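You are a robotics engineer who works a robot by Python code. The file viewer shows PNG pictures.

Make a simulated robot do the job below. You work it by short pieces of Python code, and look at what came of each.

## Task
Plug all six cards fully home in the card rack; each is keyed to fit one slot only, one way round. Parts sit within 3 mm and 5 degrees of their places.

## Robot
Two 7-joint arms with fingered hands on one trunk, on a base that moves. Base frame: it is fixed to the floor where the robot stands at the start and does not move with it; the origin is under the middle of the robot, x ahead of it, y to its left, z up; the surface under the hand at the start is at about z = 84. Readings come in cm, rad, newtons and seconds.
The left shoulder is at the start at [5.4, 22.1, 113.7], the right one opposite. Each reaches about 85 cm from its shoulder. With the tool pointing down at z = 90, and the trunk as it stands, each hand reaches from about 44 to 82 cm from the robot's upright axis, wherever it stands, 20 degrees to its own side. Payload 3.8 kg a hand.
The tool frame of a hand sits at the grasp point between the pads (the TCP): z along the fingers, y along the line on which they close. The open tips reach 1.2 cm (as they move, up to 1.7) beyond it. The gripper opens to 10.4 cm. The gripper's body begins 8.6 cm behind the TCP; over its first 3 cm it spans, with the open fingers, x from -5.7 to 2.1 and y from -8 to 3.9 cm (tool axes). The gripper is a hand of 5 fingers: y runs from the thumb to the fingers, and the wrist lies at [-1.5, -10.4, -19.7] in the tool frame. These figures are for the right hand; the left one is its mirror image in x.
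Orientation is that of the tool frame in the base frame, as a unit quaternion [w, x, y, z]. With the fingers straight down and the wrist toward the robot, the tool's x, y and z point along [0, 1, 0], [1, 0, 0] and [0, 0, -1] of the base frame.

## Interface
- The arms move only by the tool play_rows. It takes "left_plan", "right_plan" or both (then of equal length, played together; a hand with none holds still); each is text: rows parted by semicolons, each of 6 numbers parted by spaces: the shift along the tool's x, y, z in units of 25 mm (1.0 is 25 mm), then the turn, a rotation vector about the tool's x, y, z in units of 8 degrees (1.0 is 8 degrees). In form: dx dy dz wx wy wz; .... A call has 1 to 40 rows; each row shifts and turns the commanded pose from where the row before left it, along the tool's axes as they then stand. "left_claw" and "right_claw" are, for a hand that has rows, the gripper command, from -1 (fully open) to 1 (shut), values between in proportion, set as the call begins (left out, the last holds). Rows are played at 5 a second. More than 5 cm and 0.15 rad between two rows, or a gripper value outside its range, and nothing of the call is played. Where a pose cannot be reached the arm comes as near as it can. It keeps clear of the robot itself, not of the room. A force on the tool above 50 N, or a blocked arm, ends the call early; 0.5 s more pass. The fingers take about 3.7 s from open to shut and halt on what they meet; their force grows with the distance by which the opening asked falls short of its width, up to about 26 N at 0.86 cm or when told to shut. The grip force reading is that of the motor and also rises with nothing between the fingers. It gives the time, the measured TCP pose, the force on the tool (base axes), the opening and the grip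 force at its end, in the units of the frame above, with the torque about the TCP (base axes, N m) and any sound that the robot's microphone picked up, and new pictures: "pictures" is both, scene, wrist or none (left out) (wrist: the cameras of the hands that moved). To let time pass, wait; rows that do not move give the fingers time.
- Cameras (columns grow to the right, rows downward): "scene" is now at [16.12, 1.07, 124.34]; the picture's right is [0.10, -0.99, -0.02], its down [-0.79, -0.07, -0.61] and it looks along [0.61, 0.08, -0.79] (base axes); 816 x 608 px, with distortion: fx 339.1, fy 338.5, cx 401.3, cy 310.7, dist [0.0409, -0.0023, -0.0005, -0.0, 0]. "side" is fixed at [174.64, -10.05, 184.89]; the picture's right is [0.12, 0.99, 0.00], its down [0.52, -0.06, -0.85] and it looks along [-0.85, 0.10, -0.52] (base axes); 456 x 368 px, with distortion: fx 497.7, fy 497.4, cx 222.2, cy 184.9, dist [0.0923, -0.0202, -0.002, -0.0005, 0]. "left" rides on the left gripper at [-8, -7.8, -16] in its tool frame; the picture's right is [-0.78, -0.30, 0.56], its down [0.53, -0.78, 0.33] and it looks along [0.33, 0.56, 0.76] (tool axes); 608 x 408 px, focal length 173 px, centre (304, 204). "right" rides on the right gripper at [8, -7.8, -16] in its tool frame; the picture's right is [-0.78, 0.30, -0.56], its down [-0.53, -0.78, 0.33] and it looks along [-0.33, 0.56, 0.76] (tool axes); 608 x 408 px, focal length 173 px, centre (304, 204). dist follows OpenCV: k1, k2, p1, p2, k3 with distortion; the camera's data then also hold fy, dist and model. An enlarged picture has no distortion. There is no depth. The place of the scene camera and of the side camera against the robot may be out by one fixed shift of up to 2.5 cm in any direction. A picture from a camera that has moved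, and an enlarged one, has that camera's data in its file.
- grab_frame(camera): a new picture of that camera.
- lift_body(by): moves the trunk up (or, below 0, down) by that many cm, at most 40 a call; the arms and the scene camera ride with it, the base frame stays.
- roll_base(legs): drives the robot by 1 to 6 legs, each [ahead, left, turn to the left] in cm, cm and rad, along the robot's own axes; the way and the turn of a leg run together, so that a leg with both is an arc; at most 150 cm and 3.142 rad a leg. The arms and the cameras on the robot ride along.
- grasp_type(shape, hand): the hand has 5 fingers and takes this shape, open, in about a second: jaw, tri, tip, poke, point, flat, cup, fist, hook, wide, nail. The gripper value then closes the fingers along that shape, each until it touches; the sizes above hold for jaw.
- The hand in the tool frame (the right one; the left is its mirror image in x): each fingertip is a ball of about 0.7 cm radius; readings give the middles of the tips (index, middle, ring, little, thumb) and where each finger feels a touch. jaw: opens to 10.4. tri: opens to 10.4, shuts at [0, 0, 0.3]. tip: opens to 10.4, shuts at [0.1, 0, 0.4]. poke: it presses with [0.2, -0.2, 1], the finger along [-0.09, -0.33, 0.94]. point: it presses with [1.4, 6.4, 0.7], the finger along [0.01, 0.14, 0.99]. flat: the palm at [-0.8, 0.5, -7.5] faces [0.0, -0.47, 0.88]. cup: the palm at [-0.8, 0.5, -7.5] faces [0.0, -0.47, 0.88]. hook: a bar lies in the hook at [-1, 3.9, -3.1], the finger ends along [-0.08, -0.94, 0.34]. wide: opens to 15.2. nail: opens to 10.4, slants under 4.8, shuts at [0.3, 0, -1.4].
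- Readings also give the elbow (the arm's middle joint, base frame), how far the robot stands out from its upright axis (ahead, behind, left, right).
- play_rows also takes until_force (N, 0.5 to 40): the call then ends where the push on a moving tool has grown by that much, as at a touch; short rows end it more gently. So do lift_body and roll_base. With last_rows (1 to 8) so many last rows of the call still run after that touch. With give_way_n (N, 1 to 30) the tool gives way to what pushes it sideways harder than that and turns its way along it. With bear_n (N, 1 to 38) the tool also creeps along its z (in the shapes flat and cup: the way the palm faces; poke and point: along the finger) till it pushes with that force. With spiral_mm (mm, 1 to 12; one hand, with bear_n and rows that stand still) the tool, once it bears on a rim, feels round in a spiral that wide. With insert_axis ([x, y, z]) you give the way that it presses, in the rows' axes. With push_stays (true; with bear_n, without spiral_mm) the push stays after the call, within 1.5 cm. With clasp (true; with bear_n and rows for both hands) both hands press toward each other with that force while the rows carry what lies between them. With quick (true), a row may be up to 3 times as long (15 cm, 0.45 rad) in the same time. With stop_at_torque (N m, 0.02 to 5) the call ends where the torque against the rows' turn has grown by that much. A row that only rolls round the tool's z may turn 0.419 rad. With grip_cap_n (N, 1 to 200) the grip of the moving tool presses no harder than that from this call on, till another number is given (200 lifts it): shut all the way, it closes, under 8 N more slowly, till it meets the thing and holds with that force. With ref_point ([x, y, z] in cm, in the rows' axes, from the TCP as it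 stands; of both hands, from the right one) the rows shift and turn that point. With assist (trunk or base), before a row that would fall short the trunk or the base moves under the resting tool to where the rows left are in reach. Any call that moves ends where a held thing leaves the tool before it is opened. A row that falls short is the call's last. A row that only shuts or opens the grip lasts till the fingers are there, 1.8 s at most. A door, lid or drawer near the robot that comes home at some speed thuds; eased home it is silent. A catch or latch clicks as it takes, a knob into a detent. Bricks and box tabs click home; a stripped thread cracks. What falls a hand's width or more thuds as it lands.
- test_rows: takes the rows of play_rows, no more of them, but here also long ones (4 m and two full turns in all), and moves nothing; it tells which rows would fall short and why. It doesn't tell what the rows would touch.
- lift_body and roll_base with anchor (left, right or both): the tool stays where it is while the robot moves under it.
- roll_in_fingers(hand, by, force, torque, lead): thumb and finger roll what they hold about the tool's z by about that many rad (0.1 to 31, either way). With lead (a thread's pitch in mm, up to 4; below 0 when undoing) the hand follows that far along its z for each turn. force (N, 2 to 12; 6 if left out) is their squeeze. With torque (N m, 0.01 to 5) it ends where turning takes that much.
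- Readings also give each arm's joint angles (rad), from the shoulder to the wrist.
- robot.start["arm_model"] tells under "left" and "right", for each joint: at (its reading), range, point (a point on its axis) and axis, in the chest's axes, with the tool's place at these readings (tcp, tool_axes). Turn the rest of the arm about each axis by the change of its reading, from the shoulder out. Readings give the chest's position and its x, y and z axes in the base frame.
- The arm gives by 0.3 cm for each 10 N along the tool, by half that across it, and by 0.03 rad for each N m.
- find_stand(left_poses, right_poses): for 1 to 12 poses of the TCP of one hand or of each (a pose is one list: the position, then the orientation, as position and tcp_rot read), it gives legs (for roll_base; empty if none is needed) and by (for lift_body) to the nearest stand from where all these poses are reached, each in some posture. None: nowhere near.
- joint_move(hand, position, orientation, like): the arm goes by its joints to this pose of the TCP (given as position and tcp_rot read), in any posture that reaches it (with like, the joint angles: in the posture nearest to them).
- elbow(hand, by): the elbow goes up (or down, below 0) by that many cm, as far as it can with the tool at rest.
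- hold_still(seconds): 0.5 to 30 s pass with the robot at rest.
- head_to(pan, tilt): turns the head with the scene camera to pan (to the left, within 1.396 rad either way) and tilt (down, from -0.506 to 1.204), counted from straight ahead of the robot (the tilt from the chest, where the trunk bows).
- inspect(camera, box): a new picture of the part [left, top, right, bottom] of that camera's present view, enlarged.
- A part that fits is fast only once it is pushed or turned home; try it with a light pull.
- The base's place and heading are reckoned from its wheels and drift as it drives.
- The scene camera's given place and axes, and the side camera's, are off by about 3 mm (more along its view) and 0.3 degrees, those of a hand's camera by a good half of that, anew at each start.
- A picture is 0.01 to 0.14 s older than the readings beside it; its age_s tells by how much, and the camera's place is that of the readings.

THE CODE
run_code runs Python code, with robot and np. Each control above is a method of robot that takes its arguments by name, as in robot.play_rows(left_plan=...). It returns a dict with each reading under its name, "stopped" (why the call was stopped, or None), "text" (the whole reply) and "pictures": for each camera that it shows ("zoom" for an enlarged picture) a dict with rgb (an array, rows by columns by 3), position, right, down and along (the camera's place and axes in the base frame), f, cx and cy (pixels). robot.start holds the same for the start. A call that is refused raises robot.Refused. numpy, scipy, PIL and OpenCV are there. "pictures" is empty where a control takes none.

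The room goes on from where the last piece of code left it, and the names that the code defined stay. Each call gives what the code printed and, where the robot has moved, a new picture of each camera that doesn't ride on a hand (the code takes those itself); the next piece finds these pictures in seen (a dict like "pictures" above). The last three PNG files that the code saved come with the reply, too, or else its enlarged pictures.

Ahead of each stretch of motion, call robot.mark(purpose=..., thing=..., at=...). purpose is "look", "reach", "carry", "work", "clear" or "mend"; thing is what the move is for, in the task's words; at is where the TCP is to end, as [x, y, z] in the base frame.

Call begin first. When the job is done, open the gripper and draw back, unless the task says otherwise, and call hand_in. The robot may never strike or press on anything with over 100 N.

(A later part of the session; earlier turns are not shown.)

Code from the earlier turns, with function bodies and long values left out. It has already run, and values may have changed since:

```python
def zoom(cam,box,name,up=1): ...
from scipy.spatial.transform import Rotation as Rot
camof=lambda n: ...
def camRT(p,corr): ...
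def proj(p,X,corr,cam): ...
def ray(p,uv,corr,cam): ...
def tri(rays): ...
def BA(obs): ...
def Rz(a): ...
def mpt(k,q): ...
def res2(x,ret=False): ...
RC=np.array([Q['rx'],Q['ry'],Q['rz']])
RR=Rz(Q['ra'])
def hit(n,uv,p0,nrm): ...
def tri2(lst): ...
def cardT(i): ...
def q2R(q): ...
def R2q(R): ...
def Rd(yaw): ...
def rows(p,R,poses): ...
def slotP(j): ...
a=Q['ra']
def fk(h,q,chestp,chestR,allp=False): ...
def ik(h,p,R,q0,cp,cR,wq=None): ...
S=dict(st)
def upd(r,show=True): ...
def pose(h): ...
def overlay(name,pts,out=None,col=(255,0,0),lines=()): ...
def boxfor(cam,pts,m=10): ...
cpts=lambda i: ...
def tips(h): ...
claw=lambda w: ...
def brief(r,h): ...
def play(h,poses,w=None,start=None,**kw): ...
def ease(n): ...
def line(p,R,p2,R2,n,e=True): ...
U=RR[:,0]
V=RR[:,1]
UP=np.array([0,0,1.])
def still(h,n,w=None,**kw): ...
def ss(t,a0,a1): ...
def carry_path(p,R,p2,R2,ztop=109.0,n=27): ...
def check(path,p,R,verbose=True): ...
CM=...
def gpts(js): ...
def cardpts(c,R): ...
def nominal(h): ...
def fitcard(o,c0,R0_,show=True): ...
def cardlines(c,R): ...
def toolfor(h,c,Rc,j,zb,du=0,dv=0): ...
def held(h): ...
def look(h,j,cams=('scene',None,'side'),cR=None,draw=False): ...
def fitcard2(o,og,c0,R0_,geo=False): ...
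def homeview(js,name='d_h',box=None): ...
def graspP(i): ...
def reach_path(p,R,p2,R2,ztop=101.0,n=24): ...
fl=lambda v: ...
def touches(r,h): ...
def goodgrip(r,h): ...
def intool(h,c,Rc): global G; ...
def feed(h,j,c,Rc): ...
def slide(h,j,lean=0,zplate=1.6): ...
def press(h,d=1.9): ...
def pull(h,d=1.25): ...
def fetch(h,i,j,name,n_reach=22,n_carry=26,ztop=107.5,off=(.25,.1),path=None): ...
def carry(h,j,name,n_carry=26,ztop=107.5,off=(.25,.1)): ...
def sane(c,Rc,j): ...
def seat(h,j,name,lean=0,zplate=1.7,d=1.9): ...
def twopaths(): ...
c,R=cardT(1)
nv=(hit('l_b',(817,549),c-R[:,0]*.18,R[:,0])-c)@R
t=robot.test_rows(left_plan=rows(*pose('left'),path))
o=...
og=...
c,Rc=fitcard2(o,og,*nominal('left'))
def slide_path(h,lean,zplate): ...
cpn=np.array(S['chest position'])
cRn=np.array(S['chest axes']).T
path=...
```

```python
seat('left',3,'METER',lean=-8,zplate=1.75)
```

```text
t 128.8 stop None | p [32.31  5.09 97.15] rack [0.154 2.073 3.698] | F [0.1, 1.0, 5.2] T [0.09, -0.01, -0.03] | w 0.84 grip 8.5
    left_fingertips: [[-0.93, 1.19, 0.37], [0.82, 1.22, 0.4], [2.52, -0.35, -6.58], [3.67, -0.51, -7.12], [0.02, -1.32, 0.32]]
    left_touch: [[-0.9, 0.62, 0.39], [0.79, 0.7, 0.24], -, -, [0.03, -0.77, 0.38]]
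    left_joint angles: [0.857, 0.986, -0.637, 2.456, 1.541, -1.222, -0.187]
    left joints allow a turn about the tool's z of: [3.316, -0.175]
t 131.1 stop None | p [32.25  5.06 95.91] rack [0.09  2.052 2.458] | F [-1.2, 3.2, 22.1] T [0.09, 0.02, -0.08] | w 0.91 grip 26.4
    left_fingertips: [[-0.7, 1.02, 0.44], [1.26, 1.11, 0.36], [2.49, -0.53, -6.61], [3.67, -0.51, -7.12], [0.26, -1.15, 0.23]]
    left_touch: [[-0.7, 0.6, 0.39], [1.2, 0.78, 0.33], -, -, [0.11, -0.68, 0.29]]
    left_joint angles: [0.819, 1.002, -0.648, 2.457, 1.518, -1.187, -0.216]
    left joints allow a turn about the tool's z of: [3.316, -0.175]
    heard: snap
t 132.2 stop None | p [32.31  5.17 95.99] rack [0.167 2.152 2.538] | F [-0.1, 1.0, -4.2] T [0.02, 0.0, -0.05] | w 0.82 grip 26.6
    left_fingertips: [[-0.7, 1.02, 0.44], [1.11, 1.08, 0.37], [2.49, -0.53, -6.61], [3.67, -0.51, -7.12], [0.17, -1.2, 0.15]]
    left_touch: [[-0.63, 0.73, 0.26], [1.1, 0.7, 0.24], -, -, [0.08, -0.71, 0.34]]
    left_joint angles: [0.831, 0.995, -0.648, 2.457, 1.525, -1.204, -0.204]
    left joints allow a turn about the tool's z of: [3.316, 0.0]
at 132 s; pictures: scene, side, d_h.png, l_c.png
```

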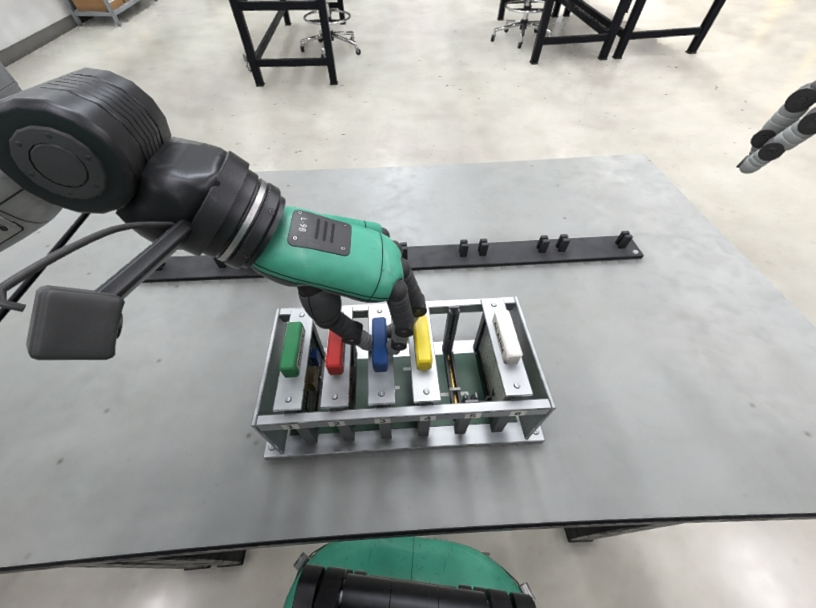

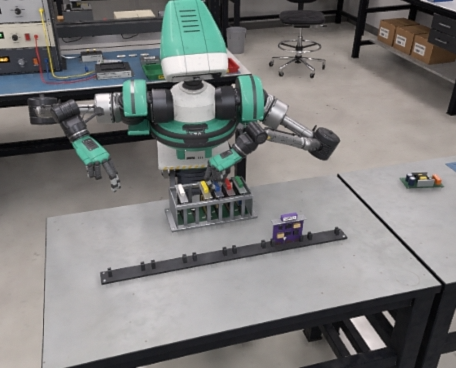

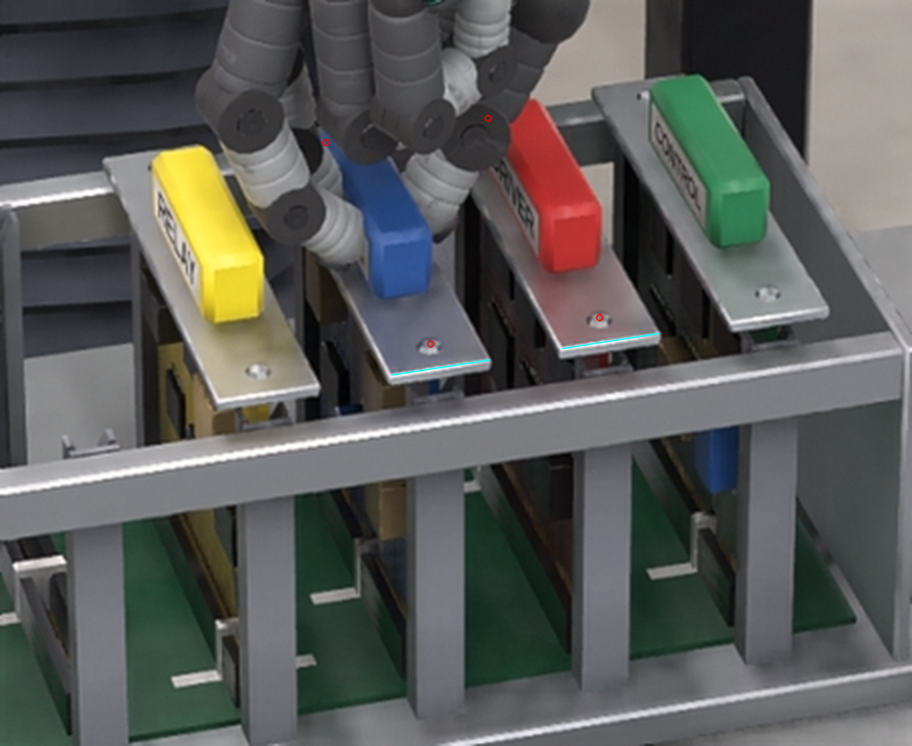

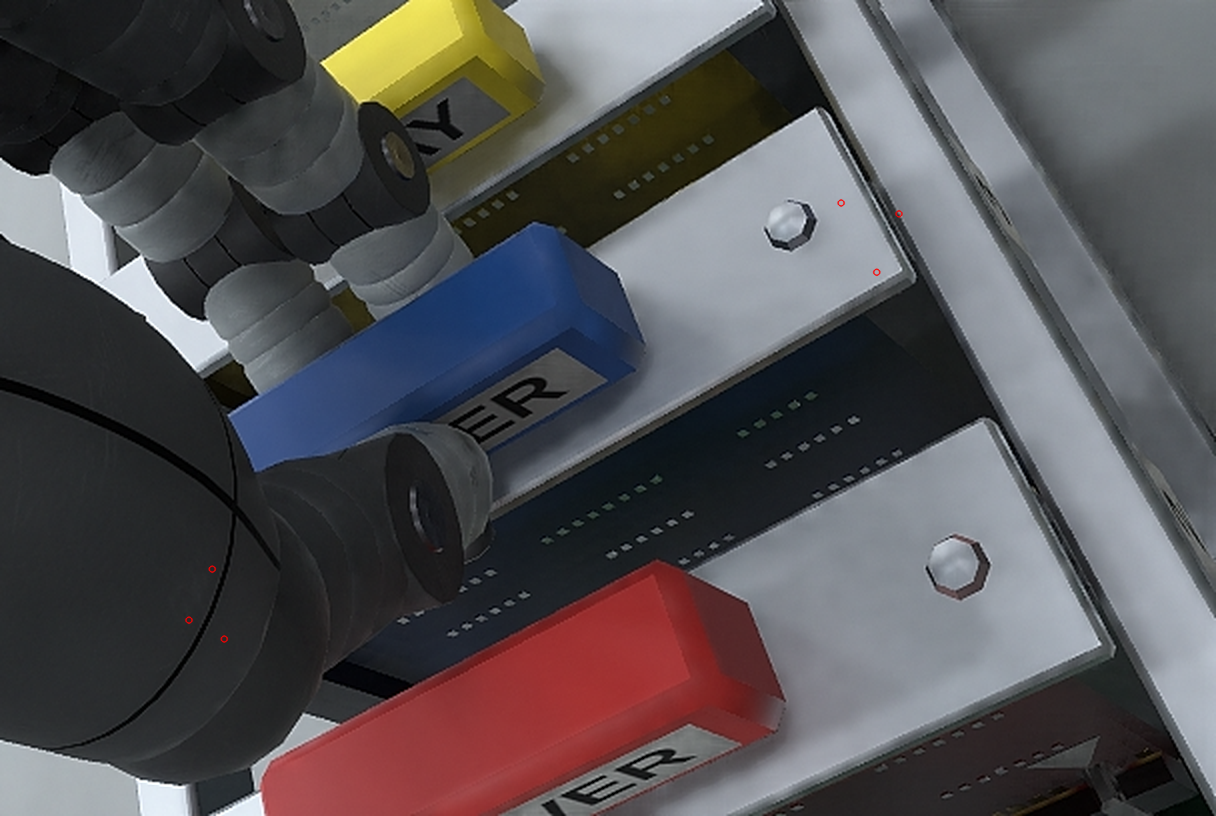

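```python
g=graspP(2)
path=reach_path(*pose('left'),g,Rd(a),n=24)
path2=carry_path(g,Rd(a),slotP(5)+[0,0,12.1],Rd(a-np.pi/2),ztop=109,n=28)
t=robot.test_rows(left_plan=rows(*pose('left'),path+path2[1::2]));print(t['text'])
if t['text'].startswith('every row'):
    robot.mark(purpose='clear',thing='METER card',at=fl(pose('left')[0]))
    r=still('left',1,1.6)
    if not touches(r,'left'): fetch('left',2,5,'SUPPLY',n_reach=24,n_carry=28,ztop=109,off=(.15,.05))
```

```text
every row is in reach
left fingertips at the last pose, as now bent (base frame): [[33.0, -4.3, 105.4], [34.8, -4.0, 105.4], [35.9, -2.2, 112.4], [37.1, -2.0, 112.9], [33.5, -1.9, 105.6]]
t 133.4 stop None | p [32.4   5.11 96.16] rack [0.246 2.078 2.708] | F [-0.3, -1.3, 0.4] T [0.01, 0.04, -0.03] | w 1.78 grip 0.1
    left_mean force: [-0.04, 0.0, -1.69]
    left_fingertips: [[-0.7, 1.46, 0.4], [1.12, 1.41, 0.44], [2.58, -0.57, -6.46], [3.72, -0.58, -7.01], [0.04, -1.53, 0.26]]
    left_joint angles: [0.833, 0.995, -0.644, 2.459, 1.525, -1.204, -0.201]
    left joints allow a turn about the tool's z of: [3.316, 0.0]
t 138.6 stop None | p [52.42 25.6  95.72] rack [23.24  19.164  2.268] | F [0.9, -0.5, -0.1] T [0.02, -0.01, -0.04] | w 2.5 grip 0.0
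    left_fingertips: [[-0.89, 2.02, 0.35], [0.89, 1.99, 0.43], [2.52, -0.71, -5.6], [3.61, -0.79, -6.24], [-0.02, -2.01, 0.32]]
    left_joint angles: [0.997, 1.045, -0.693, 2.077, 0.836, -1.541, 0.909]
    left joints allow a turn about the tool's z of: [3.665, -2.443]
err [-0.02   0.118  0.142] [0.    0.    0.034]
t 140.5 stop None | p [52.43 25.62 95.73] rack [23.253 19.182  2.278] | F [-0.5, 0.0, 0.0] T [0.0, 0.02, 0.06] | w 0.79 grip 9.0
    left_mean force: [0.1, 0.38, 0.2]
    left_fingertips: [[-0.95, 0.86, 0.34], [0.83, 0.94, 0.35], [2.54, -0.8, -6.3], [3.58, -0.74, -6.78], [0.0, -1.54, 0.27]]
    left_touch: [[-1.07, 0.5, 0.37], [0.79, 0.44, 0.36], -, -, [0.03, -0.93, 0.29]]
    left_joint angles: [0.997, 1.045, -0.693, 2.077, 0.834, -1.541, 0.911]
    left joints allow a turn about the tool's z of: [3.665, -2.443]
t 146.5 stop None | p [ 33.59  -3.15 105.57] rack [ 0.122 -6.266 12.118] | F [0.5, -0.2, -0.3] T [-0.01, 0.01, 0.0] | w 0.78 grip 9.4
    left_fingertips: [[-0.95, 0.86, 0.34], [0.94, 1.03, 0.37], [2.56, -0.54, -6.53], [3.69, -0.53, -6.93], [0.0, -1.54, 0.27]]
    left_touch: [[-1.08, 0.36, 0.47], [0.82, 0.41, 0.35], -, -, [-0.07, -0.91, 0.35]]
    left_joint angles: [1.307, 0.454, -0.798, 2.194, 1.47, -1.611, 0.143]
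    left joints allow a turn about the tool's z of: [2.967, -3.316]
at 147 s; pictures: scene, side, s_c.png, l_c.png, d_c.png
```

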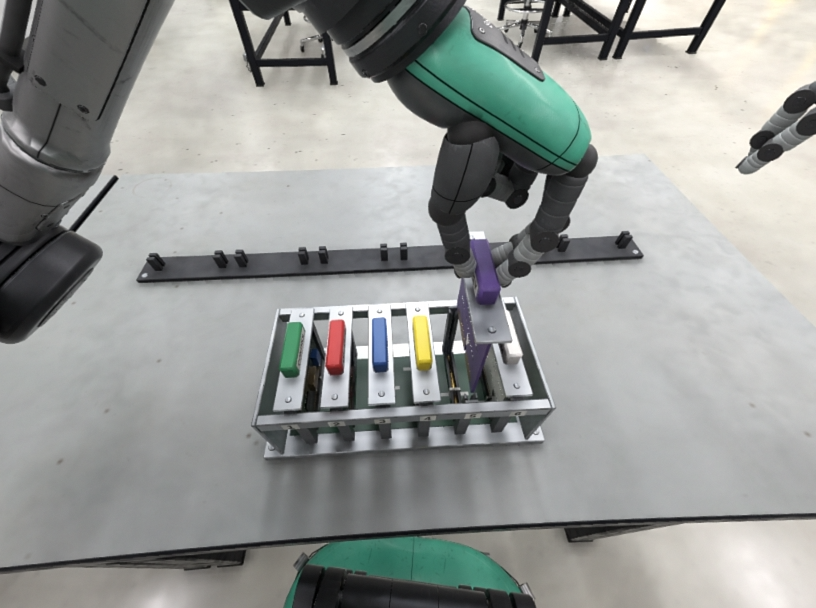

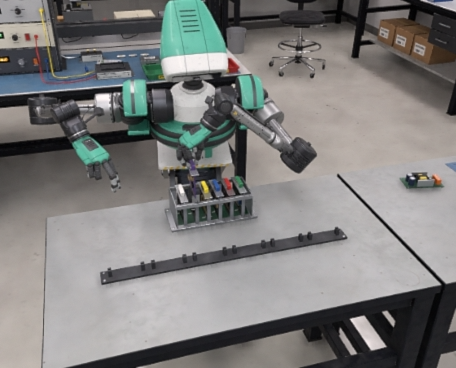

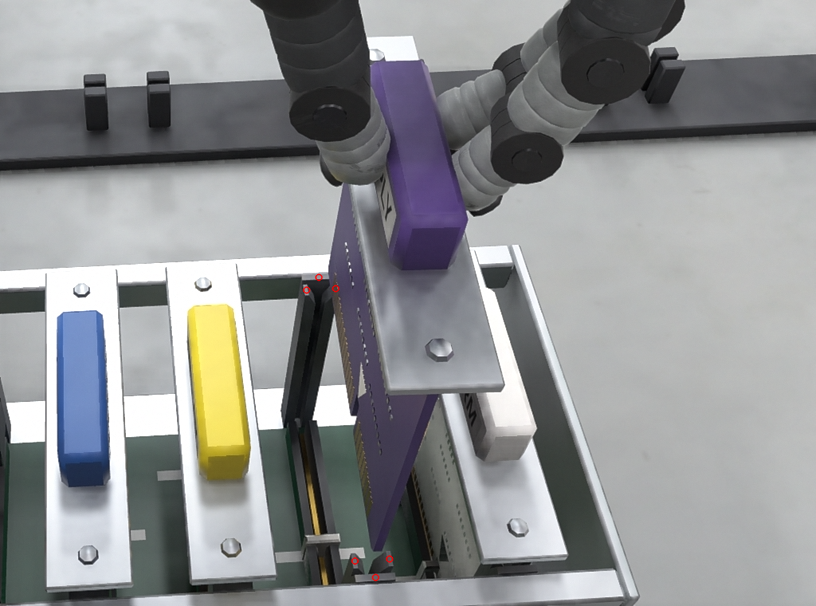

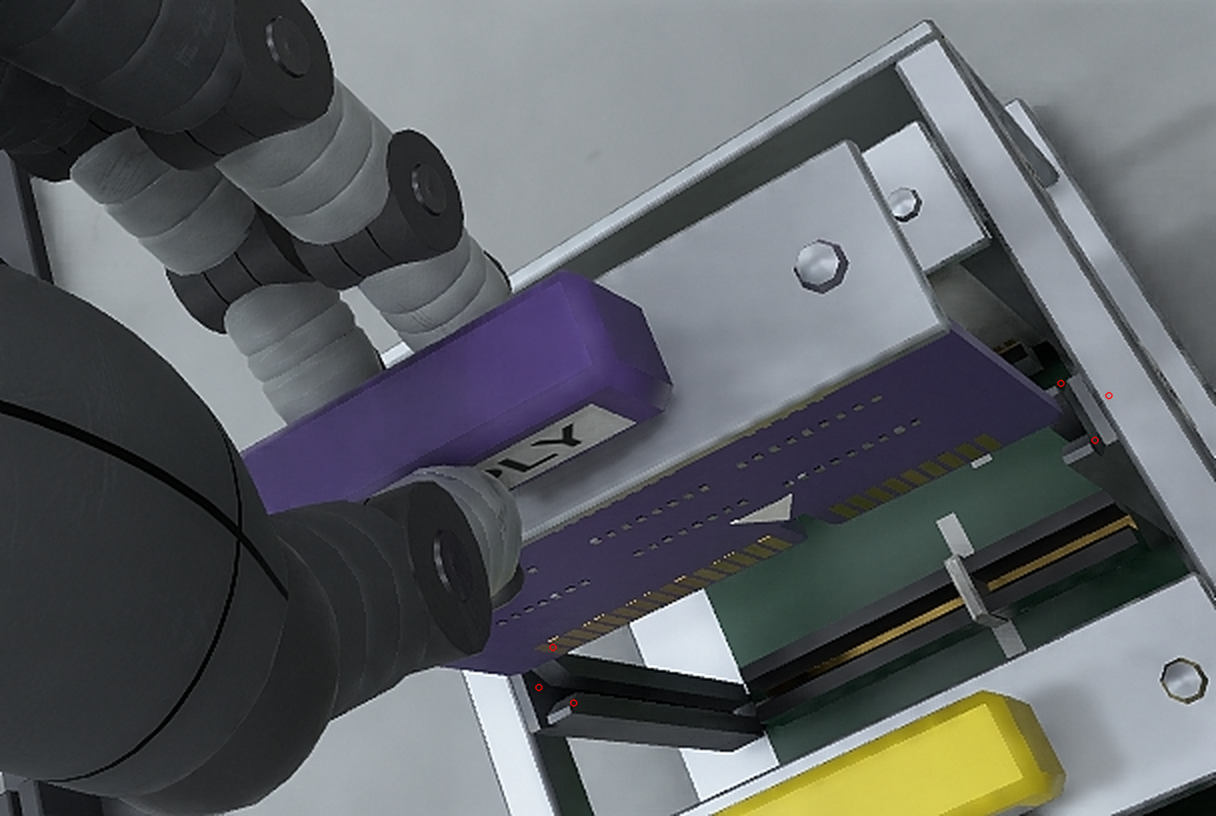

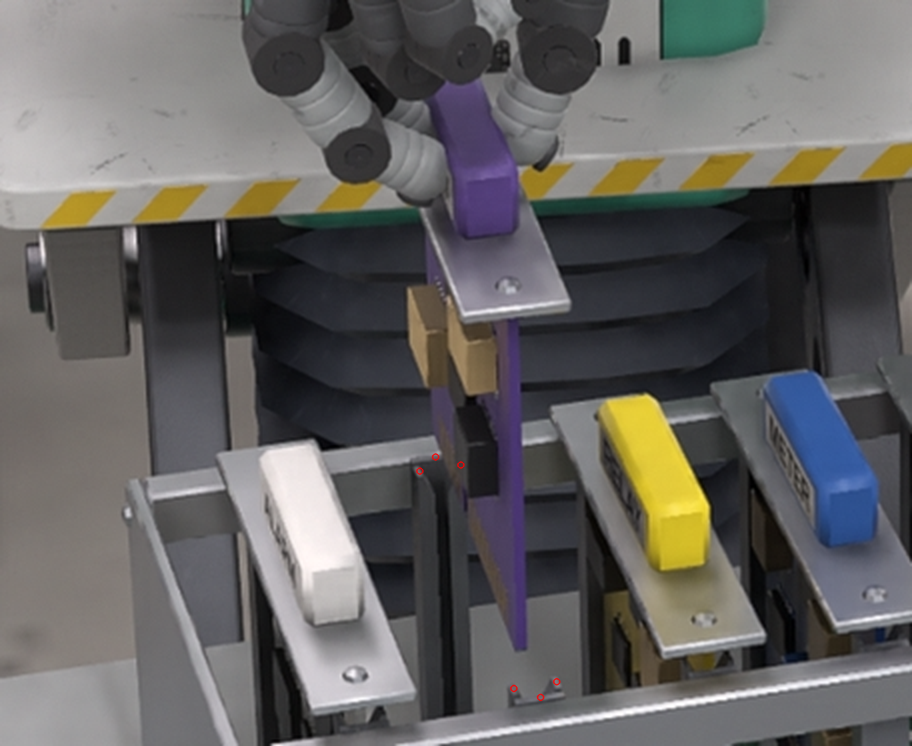

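```python
o={'l_c':{'sN':(820,266),'pNR':(848,140),'pNL':(944,324),'uNL':(1061,420),'uFL':(508,675)},
   's_c':{'sN':(439,349),'pNL':(386,389),'pNR':(503,387),'pFR':(412,37),'uNL':(374,550),'uNR':(383,549),'uFL':(329,265)},
   'd_c':{'sF':(508,285),'pFL':(570,301),'pFR':(461,315),'uFR':(514,650),'uFL':(525,648)}}
og={'l_c':{'gF5L':(562,713),'gN5L':(1079,454),'gN5B':(1094,409),'gF5B':(526,704)},'s_c':{'gN5B':(375,578),'gF5B':(318,277),'gF5L':(306,290)},'d_c':{'gF5B':(538,701)}}
c,Rc=fitcard2(o,og,*nominal('left'));intool('left',c,Rc)
if sane(c,Rc,5): r=feed('left',5,c,Rc)
print(S['left_elbow'])
```

```text
rms 1.28 [(('l_c', 'uNL'), array([-0.8, -4.6])), (('l_c', 'gF5L'), array([-1.6,  2.8])), (('l_c', 'gF5B'), array([-0.3, -4. ])), (('s_c', 'pNL'), array([2.9, 0. ])), (('d_c', 'pFL'), array([-2.8,  0.9]))] geo [ 0. -0.]
l_c [ 0.212 -0.123 -0.022] [ 0.189  0.009 -0.027]
s_c [0.029 0.001 0.022] [-0.004  0.     0.025]
d_c [-0.031  0.029  0.049] [ 0.008  0.004 -0.001]
plate [-0.052 -6.096 10.311] rot deg [-0.466 -0.12  -1.947]
bottom N [-5.031 -6.004  0.77 ] F [ 4.964 -6.343  0.792]
in tool [-0.17  -0.171  1.808] [-0.473 -0.234 -2.073]
t 148.5 stop None | p [ 33.66  -3.06 103.02] rack [ 0.205 -6.188  9.568] | F [0.1, -0.2, -0.3] T [0.02, -0.02, 0.03] | w 0.79 grip 9.4
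    left_fingertips: [[-0.95, 0.86, 0.34], [0.94, 1.03, 0.37], [2.54, -0.39, -6.53], [3.69, -0.53, -6.93], [-0.05, -1.4, 0.3]]
    left_touch: [[-0.94, 0.45, 0.45], [0.89, 0.51, 0.44], -, -, [-0.13, -0.91, 0.31]]
    left_joint angles: [1.255, 0.485, -0.836, 2.227, 1.405, -1.578, 0.152]
    left joints allow a turn about the tool's z of: [3.142, -3.316]
[30.31, 34.05, 103.21]
at 149 s; pictures: scene, side, s_c.png, l_c.png, d_c.png
```

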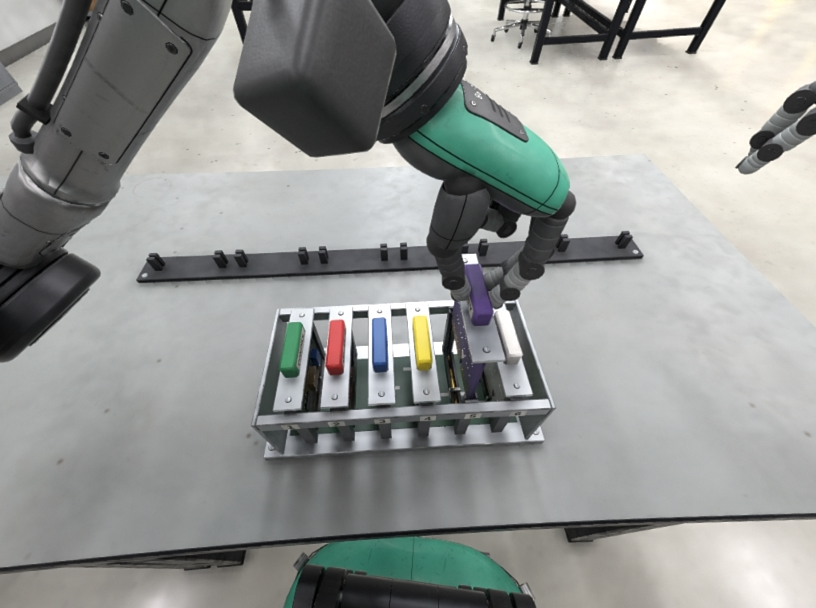

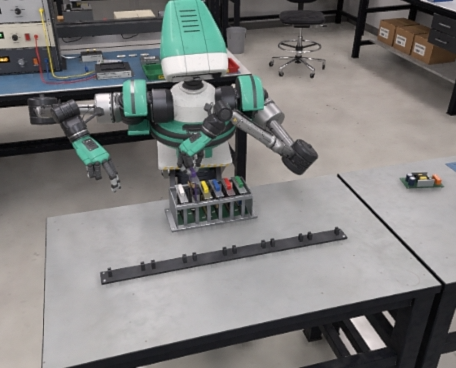

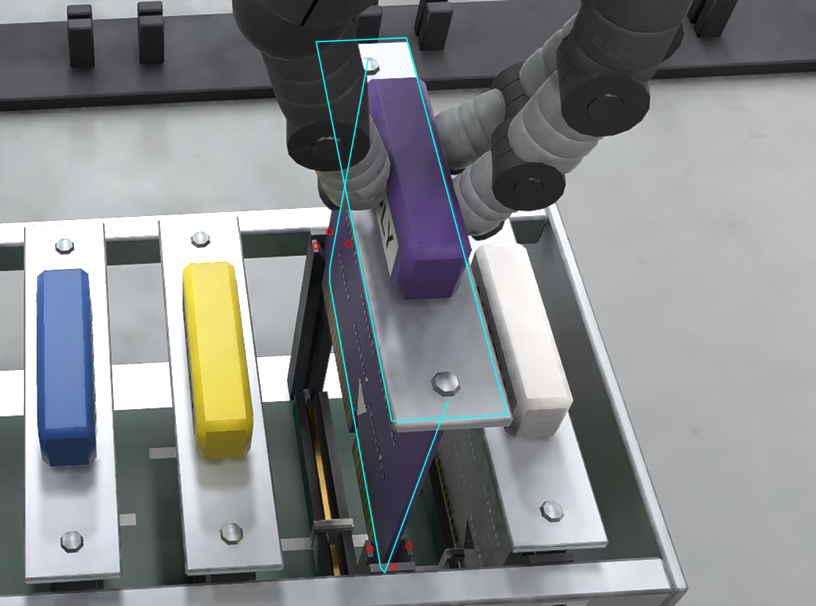

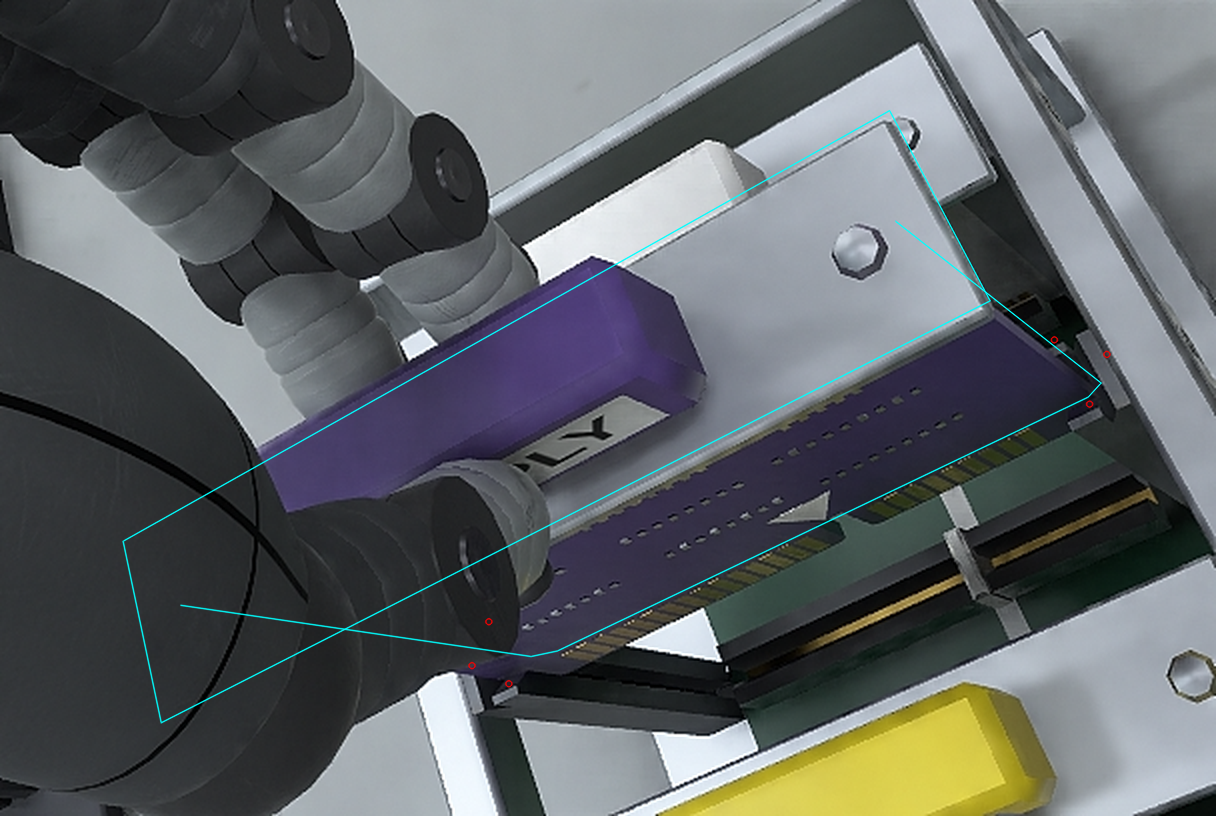

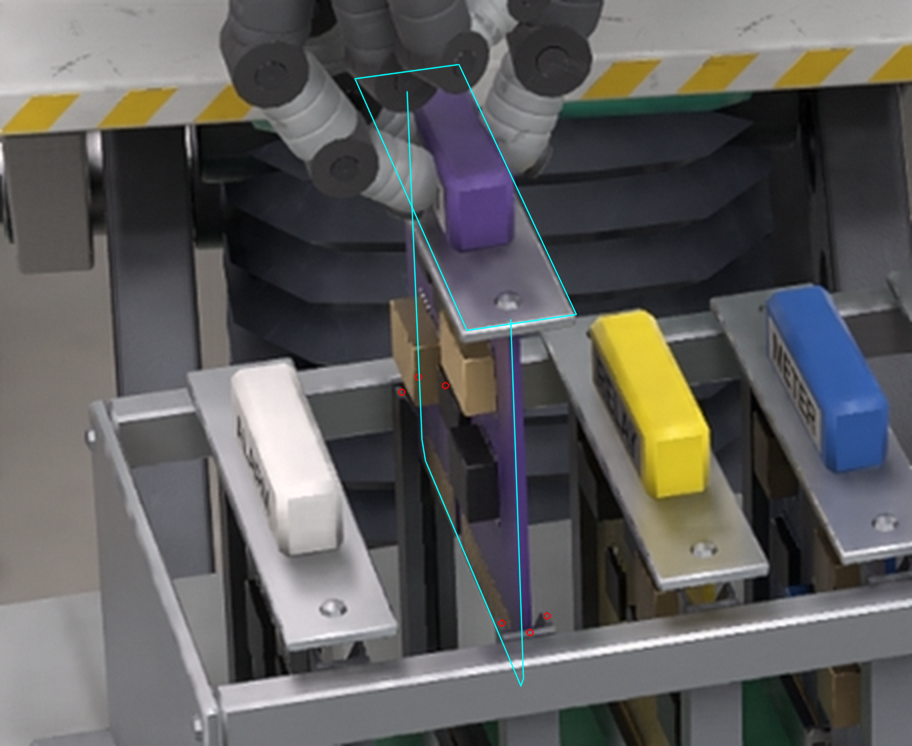

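```python
seat('left',5,'SUPPLY',lean=-8.5,zplate=1.75)
print(S['left_elbow'])
```

```text
t 151.3 stop stopped in row 11 (left hand): the force on the tool changed by as much as was asked; the commanded pose now lies on the row's line, as far along as the tool got | p [33.67 -3.   98.84] rack [ 0.225 -6.131  5.388] | F [0.2, 0.3, -3.9] T [0.0, -0.01, -0.02] | w 0.73 grip 8.7
    left_fingertips: [[-0.9, 0.93, 0.56], [0.89, 1.19, 0.39], [2.54, -0.39, -6.53], [3.69, -0.53, -6.93], [-0.05, -1.4, 0.3]]
    left_touch: [[-0.89, 0.54, 0.38], [0.88, 0.43, 0.26], -, -, [-0.14, -0.92, 0.25]]
    left_joint angles: [1.068, 0.614, -0.838, 2.323, 1.312, -1.374, 0.059]
    left joints allow a turn about the tool's z of: [3.316, -3.316]
    stopped in row 11 (left hand): the force on the tool changed by as much as was asked; the commanded pose now lies on the row's line, as far along as the tool got
CHECK SLIDE
[26.52, 36.92, 100.19]
at 151 s; pictures: scene, side, s_c.png, l_c.png, d_c.png
```

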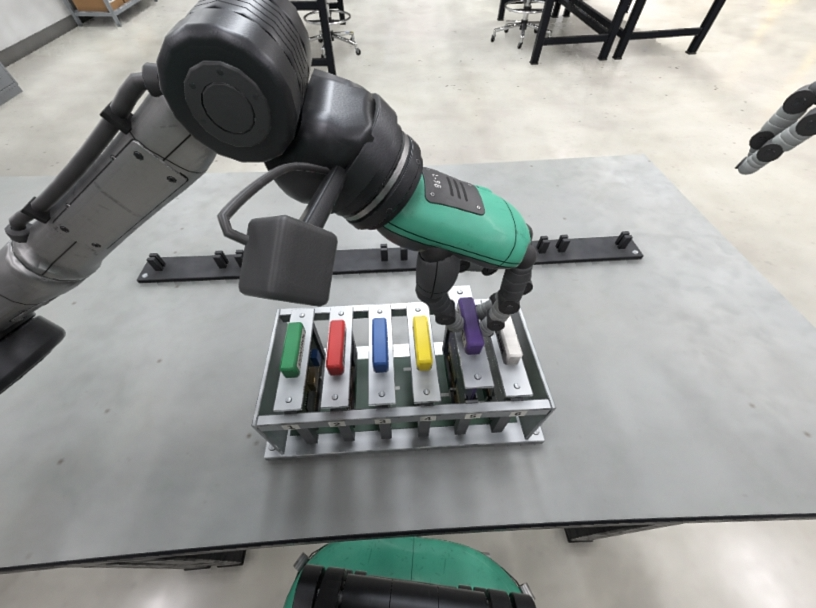

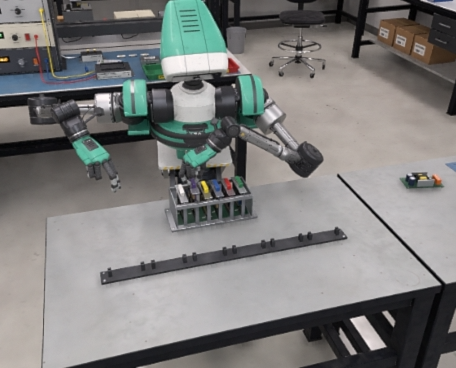

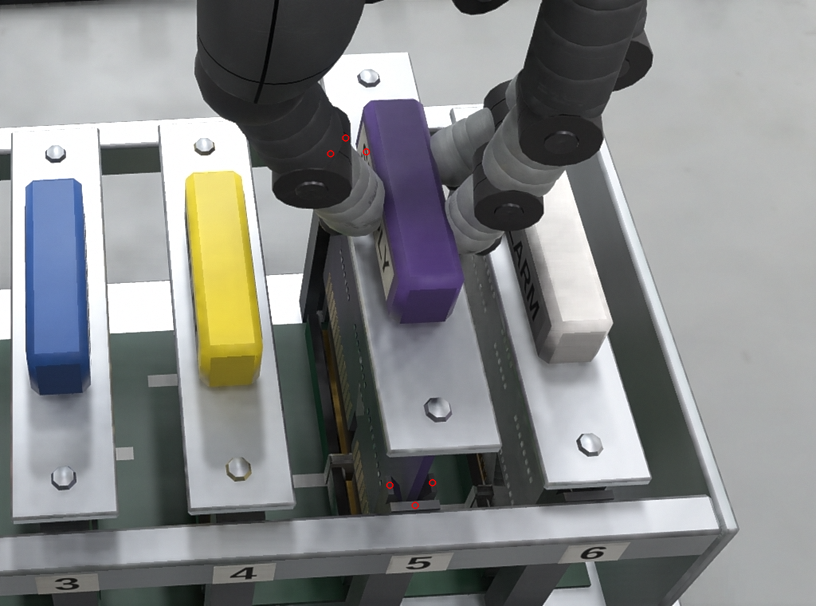

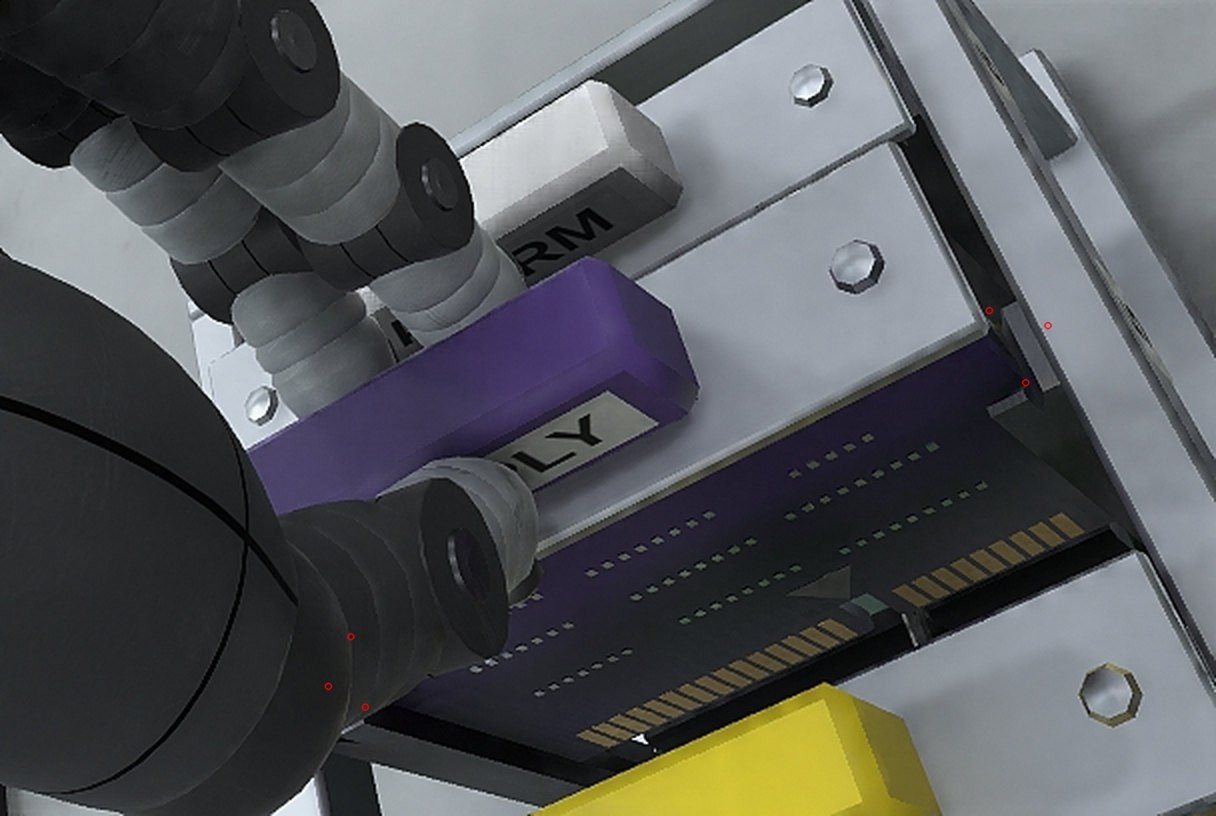

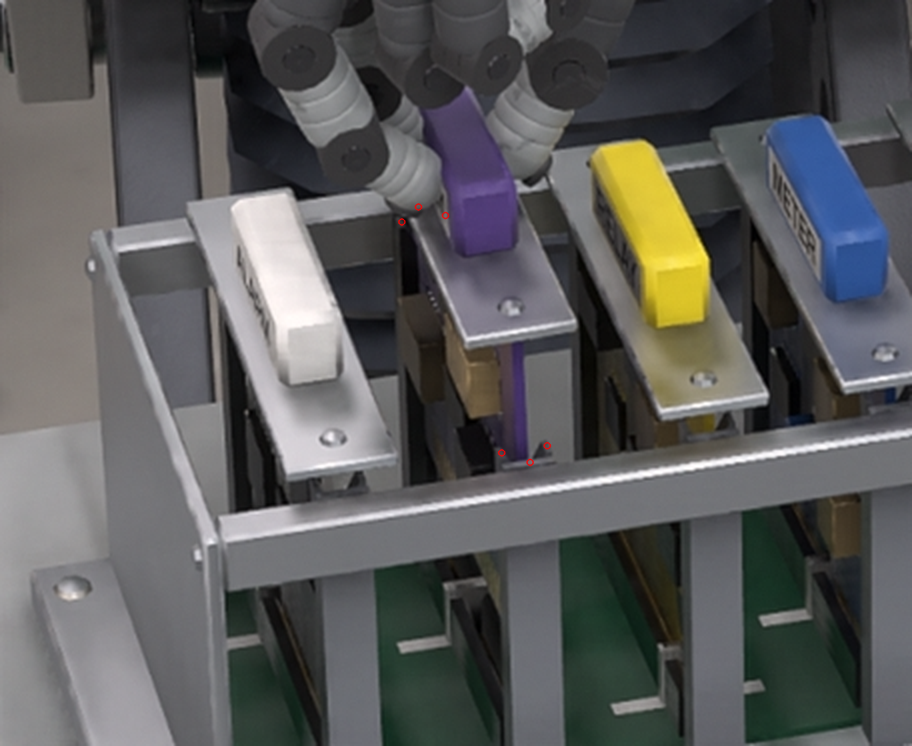

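```python
o={'l_c':{'sN':(857,266),'pNR':(890,143),'pNL':(982,324)},
   's_c':{'sN':(438,409),'sF':(369,77),'pNL':(388,452),'pNR':(500,447),'pFR':(408,53)},
   'd_c':{'sF':(511,306),'pFL':(576,323),'pFR':(466,337)}}
og={'l_c':{'gN5L':(1007,404),'gN5B':(1031,347)},'s_c':{'gN5B':(415,506)},'d_c':{'gF5B':(527,465)}}
c,Rc=fitcard2(o,og,slotP(5)+[0,0,3.6],RR)
print('lean',np.degrees(Rot.from_matrix(RR.T@pose('left')[1]@Rd(a-np.pi/2).T@RR).as_rotvec()))
print('notch',(hit('l_c',(850,596),c+Rc[:,1]*.13,Rc[:,1])-slotP(5))@RR,'key',(hit('l_c',(911,630),RC+[0,0,-7.22],UP)-slotP(5))@RR)
```

```text
rms 0.7 [] geo [-0.  0.]
l_c [ 0.16  -0.225 -0.033] [ 0.078  0.069 -0.026]
s_c [0.011 0.006 0.007] [ 0.015 -0.024 -0.041]
d_c [-0.022  0.029  0.035] [ 0.006  0.003 -0.   ]
plate [-0.05  -6.117  3.409] rot deg [-0.299 -0.207 -0.041]
bottom N [-5.015 -6.163 -6.139] F [ 4.985 -6.17  -6.103]
lean [-6.884  0.2    1.753]
notch [-0.428  0.014 -5.131] key [-0.498  0.115 -7.22 ]
at 151 s; pictures: none, as the robot has not moved
```

```python
intool('left',c,Rc)
p,R=pose('left');piv=np.array([0,-.1,.35])
R2=Rot.from_rotvec(U*np.radians(-1.5)).as_matrix()@R
r=play('left',line(p,R,p+R@piv-R2@piv-[0,0,1.85]+.05*V,R2,5,e=False),w=0,grip_cap_n=14,until_force=17)
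if not r['stopped']:
    r=press('left',1.9)
    if 'snap' in r['text'] and not r['stopped']:
        r=pull('left',min(1.5,.3+max(0,r['left_contact_force'][2])*.046))
homeview([4,5,6]);look('left',5,cams=(None,),cR=(slotP(5)+[0,0,.83],RR))
```

```text
in tool [-0.263 -0.259  1.964] [ 6.582 -0.4   -1.807]
t 152.7 stop None | p [33.71 -2.9  97.4 ] rack [ 0.28  -6.038  3.948] | F [0.3, 0.7, 5.8] T [0.06, 0.01, -0.01] | w 0.8 grip 13.6
    left_fingertips: [[-0.88, 1.03, 0.52], [0.89, 1.19, 0.39], [2.54, -0.39, -6.53], [3.69, -0.53, -6.93], [0.11, -1.31, 0.18]]
    left_touch: [[-0.97, 0.48, 0.43], [0.9, 0.56, 0.32], -, -, [-0.01, -0.82, 0.25]]
    left_joint angles: [1.002, 0.653, -0.834, 2.34, 1.286, -1.311, 0.023]
    left joints allow a turn about the tool's z of: [3.316, -2.443]
t 155.3 stop None | p [33.83 -2.96 96.17] rack [ 0.389 -6.116  2.718] | F [2.1, 1.4, 16.5] T [0.11, 0.01, 0.19] | w 0.58 grip 26.2
    left_fingertips: [[-1.39, 0.78, 0.51], [0.72, 1.04, 0.36], [2.54, -0.39, -6.53], [3.69, -0.53, -6.93], [-0.2, -1.37, 0.2]]
    left_touch: [[-1.39, 0.5, 0.39], [0.83, 0.6, 0.3], -, -, [-0.16, -0.84, 0.31]]
    left_joint angles: [0.969, 0.668, -0.85, 2.344, 1.255, -1.281, 0.005]
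    left joints allow a turn about the tool's z of: [3.316, -2.443]
    heard: snap
t 156.4 stop None | p [33.52 -2.79 96.15] rack [ 0.11  -5.9    2.698] | F [-3.4, -1.8, -3.4] T [0.03, -0.01, -0.01] | w 0.67 grip 26.2
    left_fingertips: [[-1.06, 0.92, 0.47], [1.01, 1.0, 0.44], [2.54, -0.39, -6.53], [3.69, -0.53, -6.93], [-0.03, -1.28, 0.22]]
    left_touch: [[-1.07, 0.48, 0.45], [1.09, 0.5, 0.32], -, -, [0.04, -0.76, 0.28]]
    left_joint angles: [0.976, 0.665, -0.85, 2.342, 1.267, -1.293, 0.007]
    left joints allow a turn about the tool's z of: [3.316, -2.443]
at 156 s; pictures: scene, side, d_h.png, l_c.png
```

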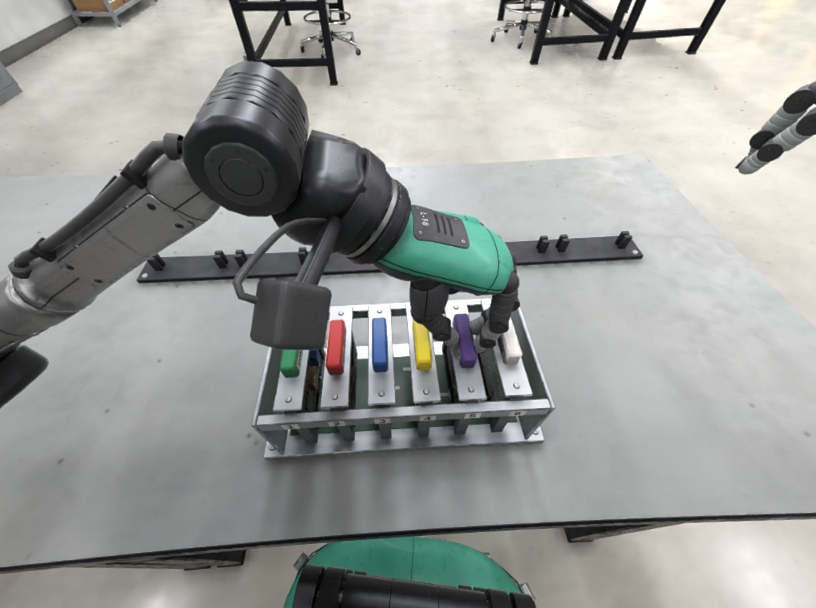

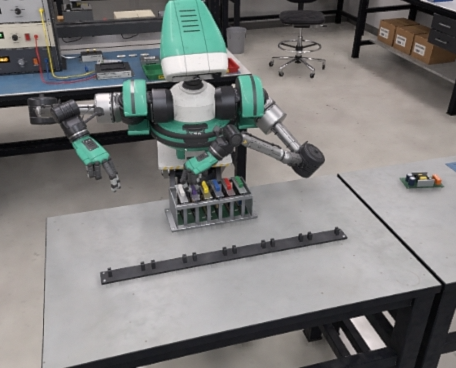

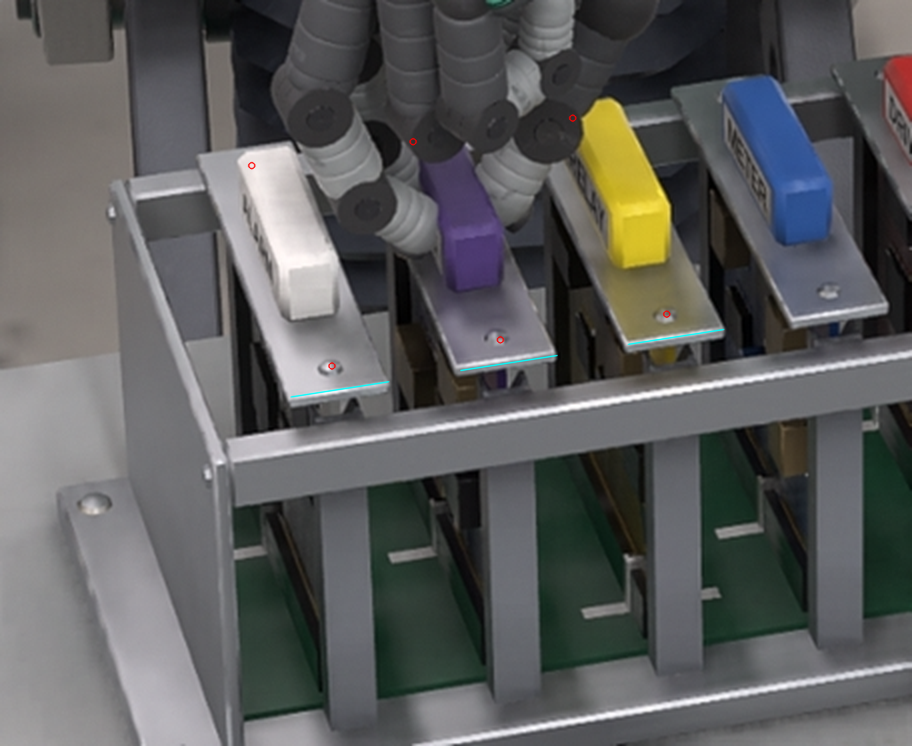

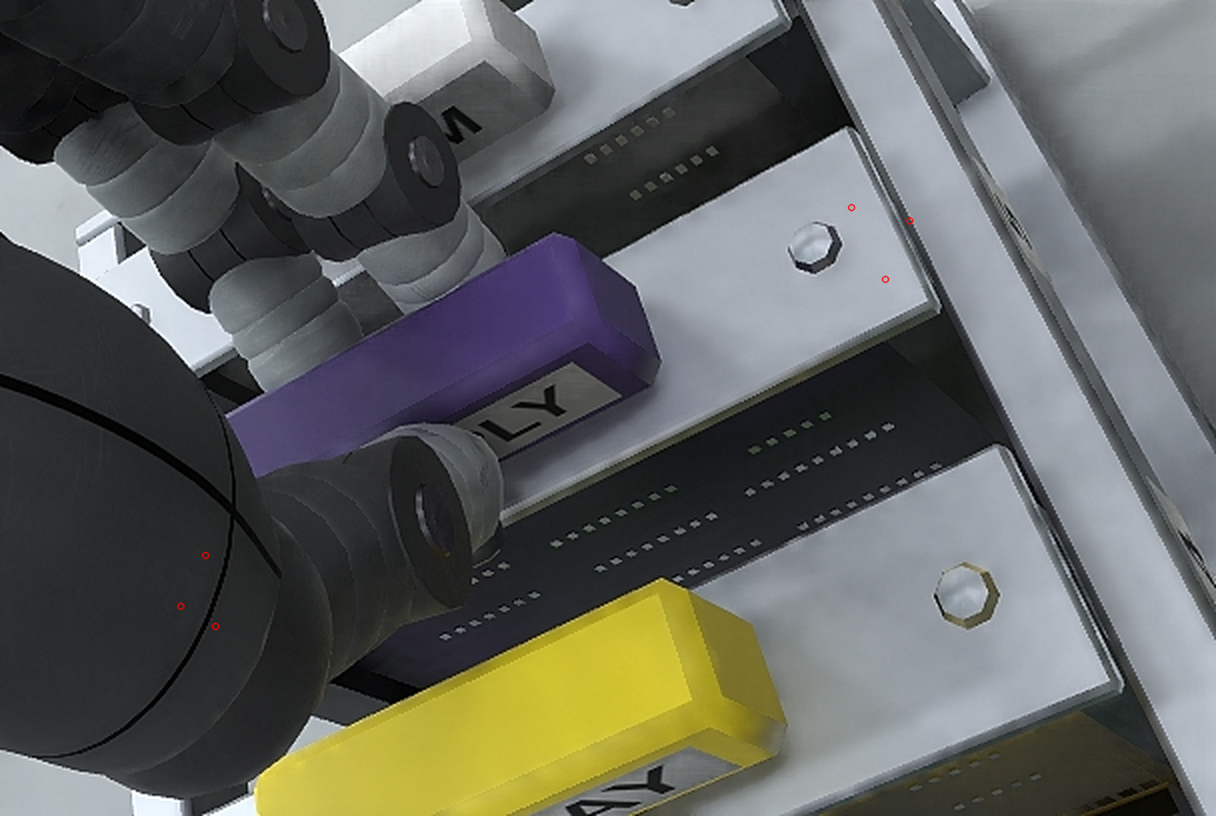

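```python
zoom('scene',[400,350,545,425],'s_h')
pts=[slotP(j)+[0,0,.83]+RR@np.array(CM[k]) for j in range(1,7) for k in ('sN','sF')]
overlay('s_h',pts)
for j,(uv,uv2) in {4:((966,594),(665,316)),5:((815,247),(496,338))}.items():
    print(j,(hit('l_c',uv,RC+[0,0,.93],UP)-slotP(j))@RR,(hit('d_h',uv2,RC+[0,0,.93],UP)-slotP(j))@RR)
b=boxfor('right',pts,5);print(b)
try:
    zoom('right',b,'r_h',2);overlay('r_h',pts)
except Exception as e: print(e)
```

```text
4 [-4.471  0.224  0.93 ] [ 4.729 -0.055  0.93 ]
5 [-4.505  0.283  0.93 ] [ 4.553 -0.072  0.93 ]
[53, 0, 198, 129]
at 156 s; pictures: s_h.png, r_h.png
```

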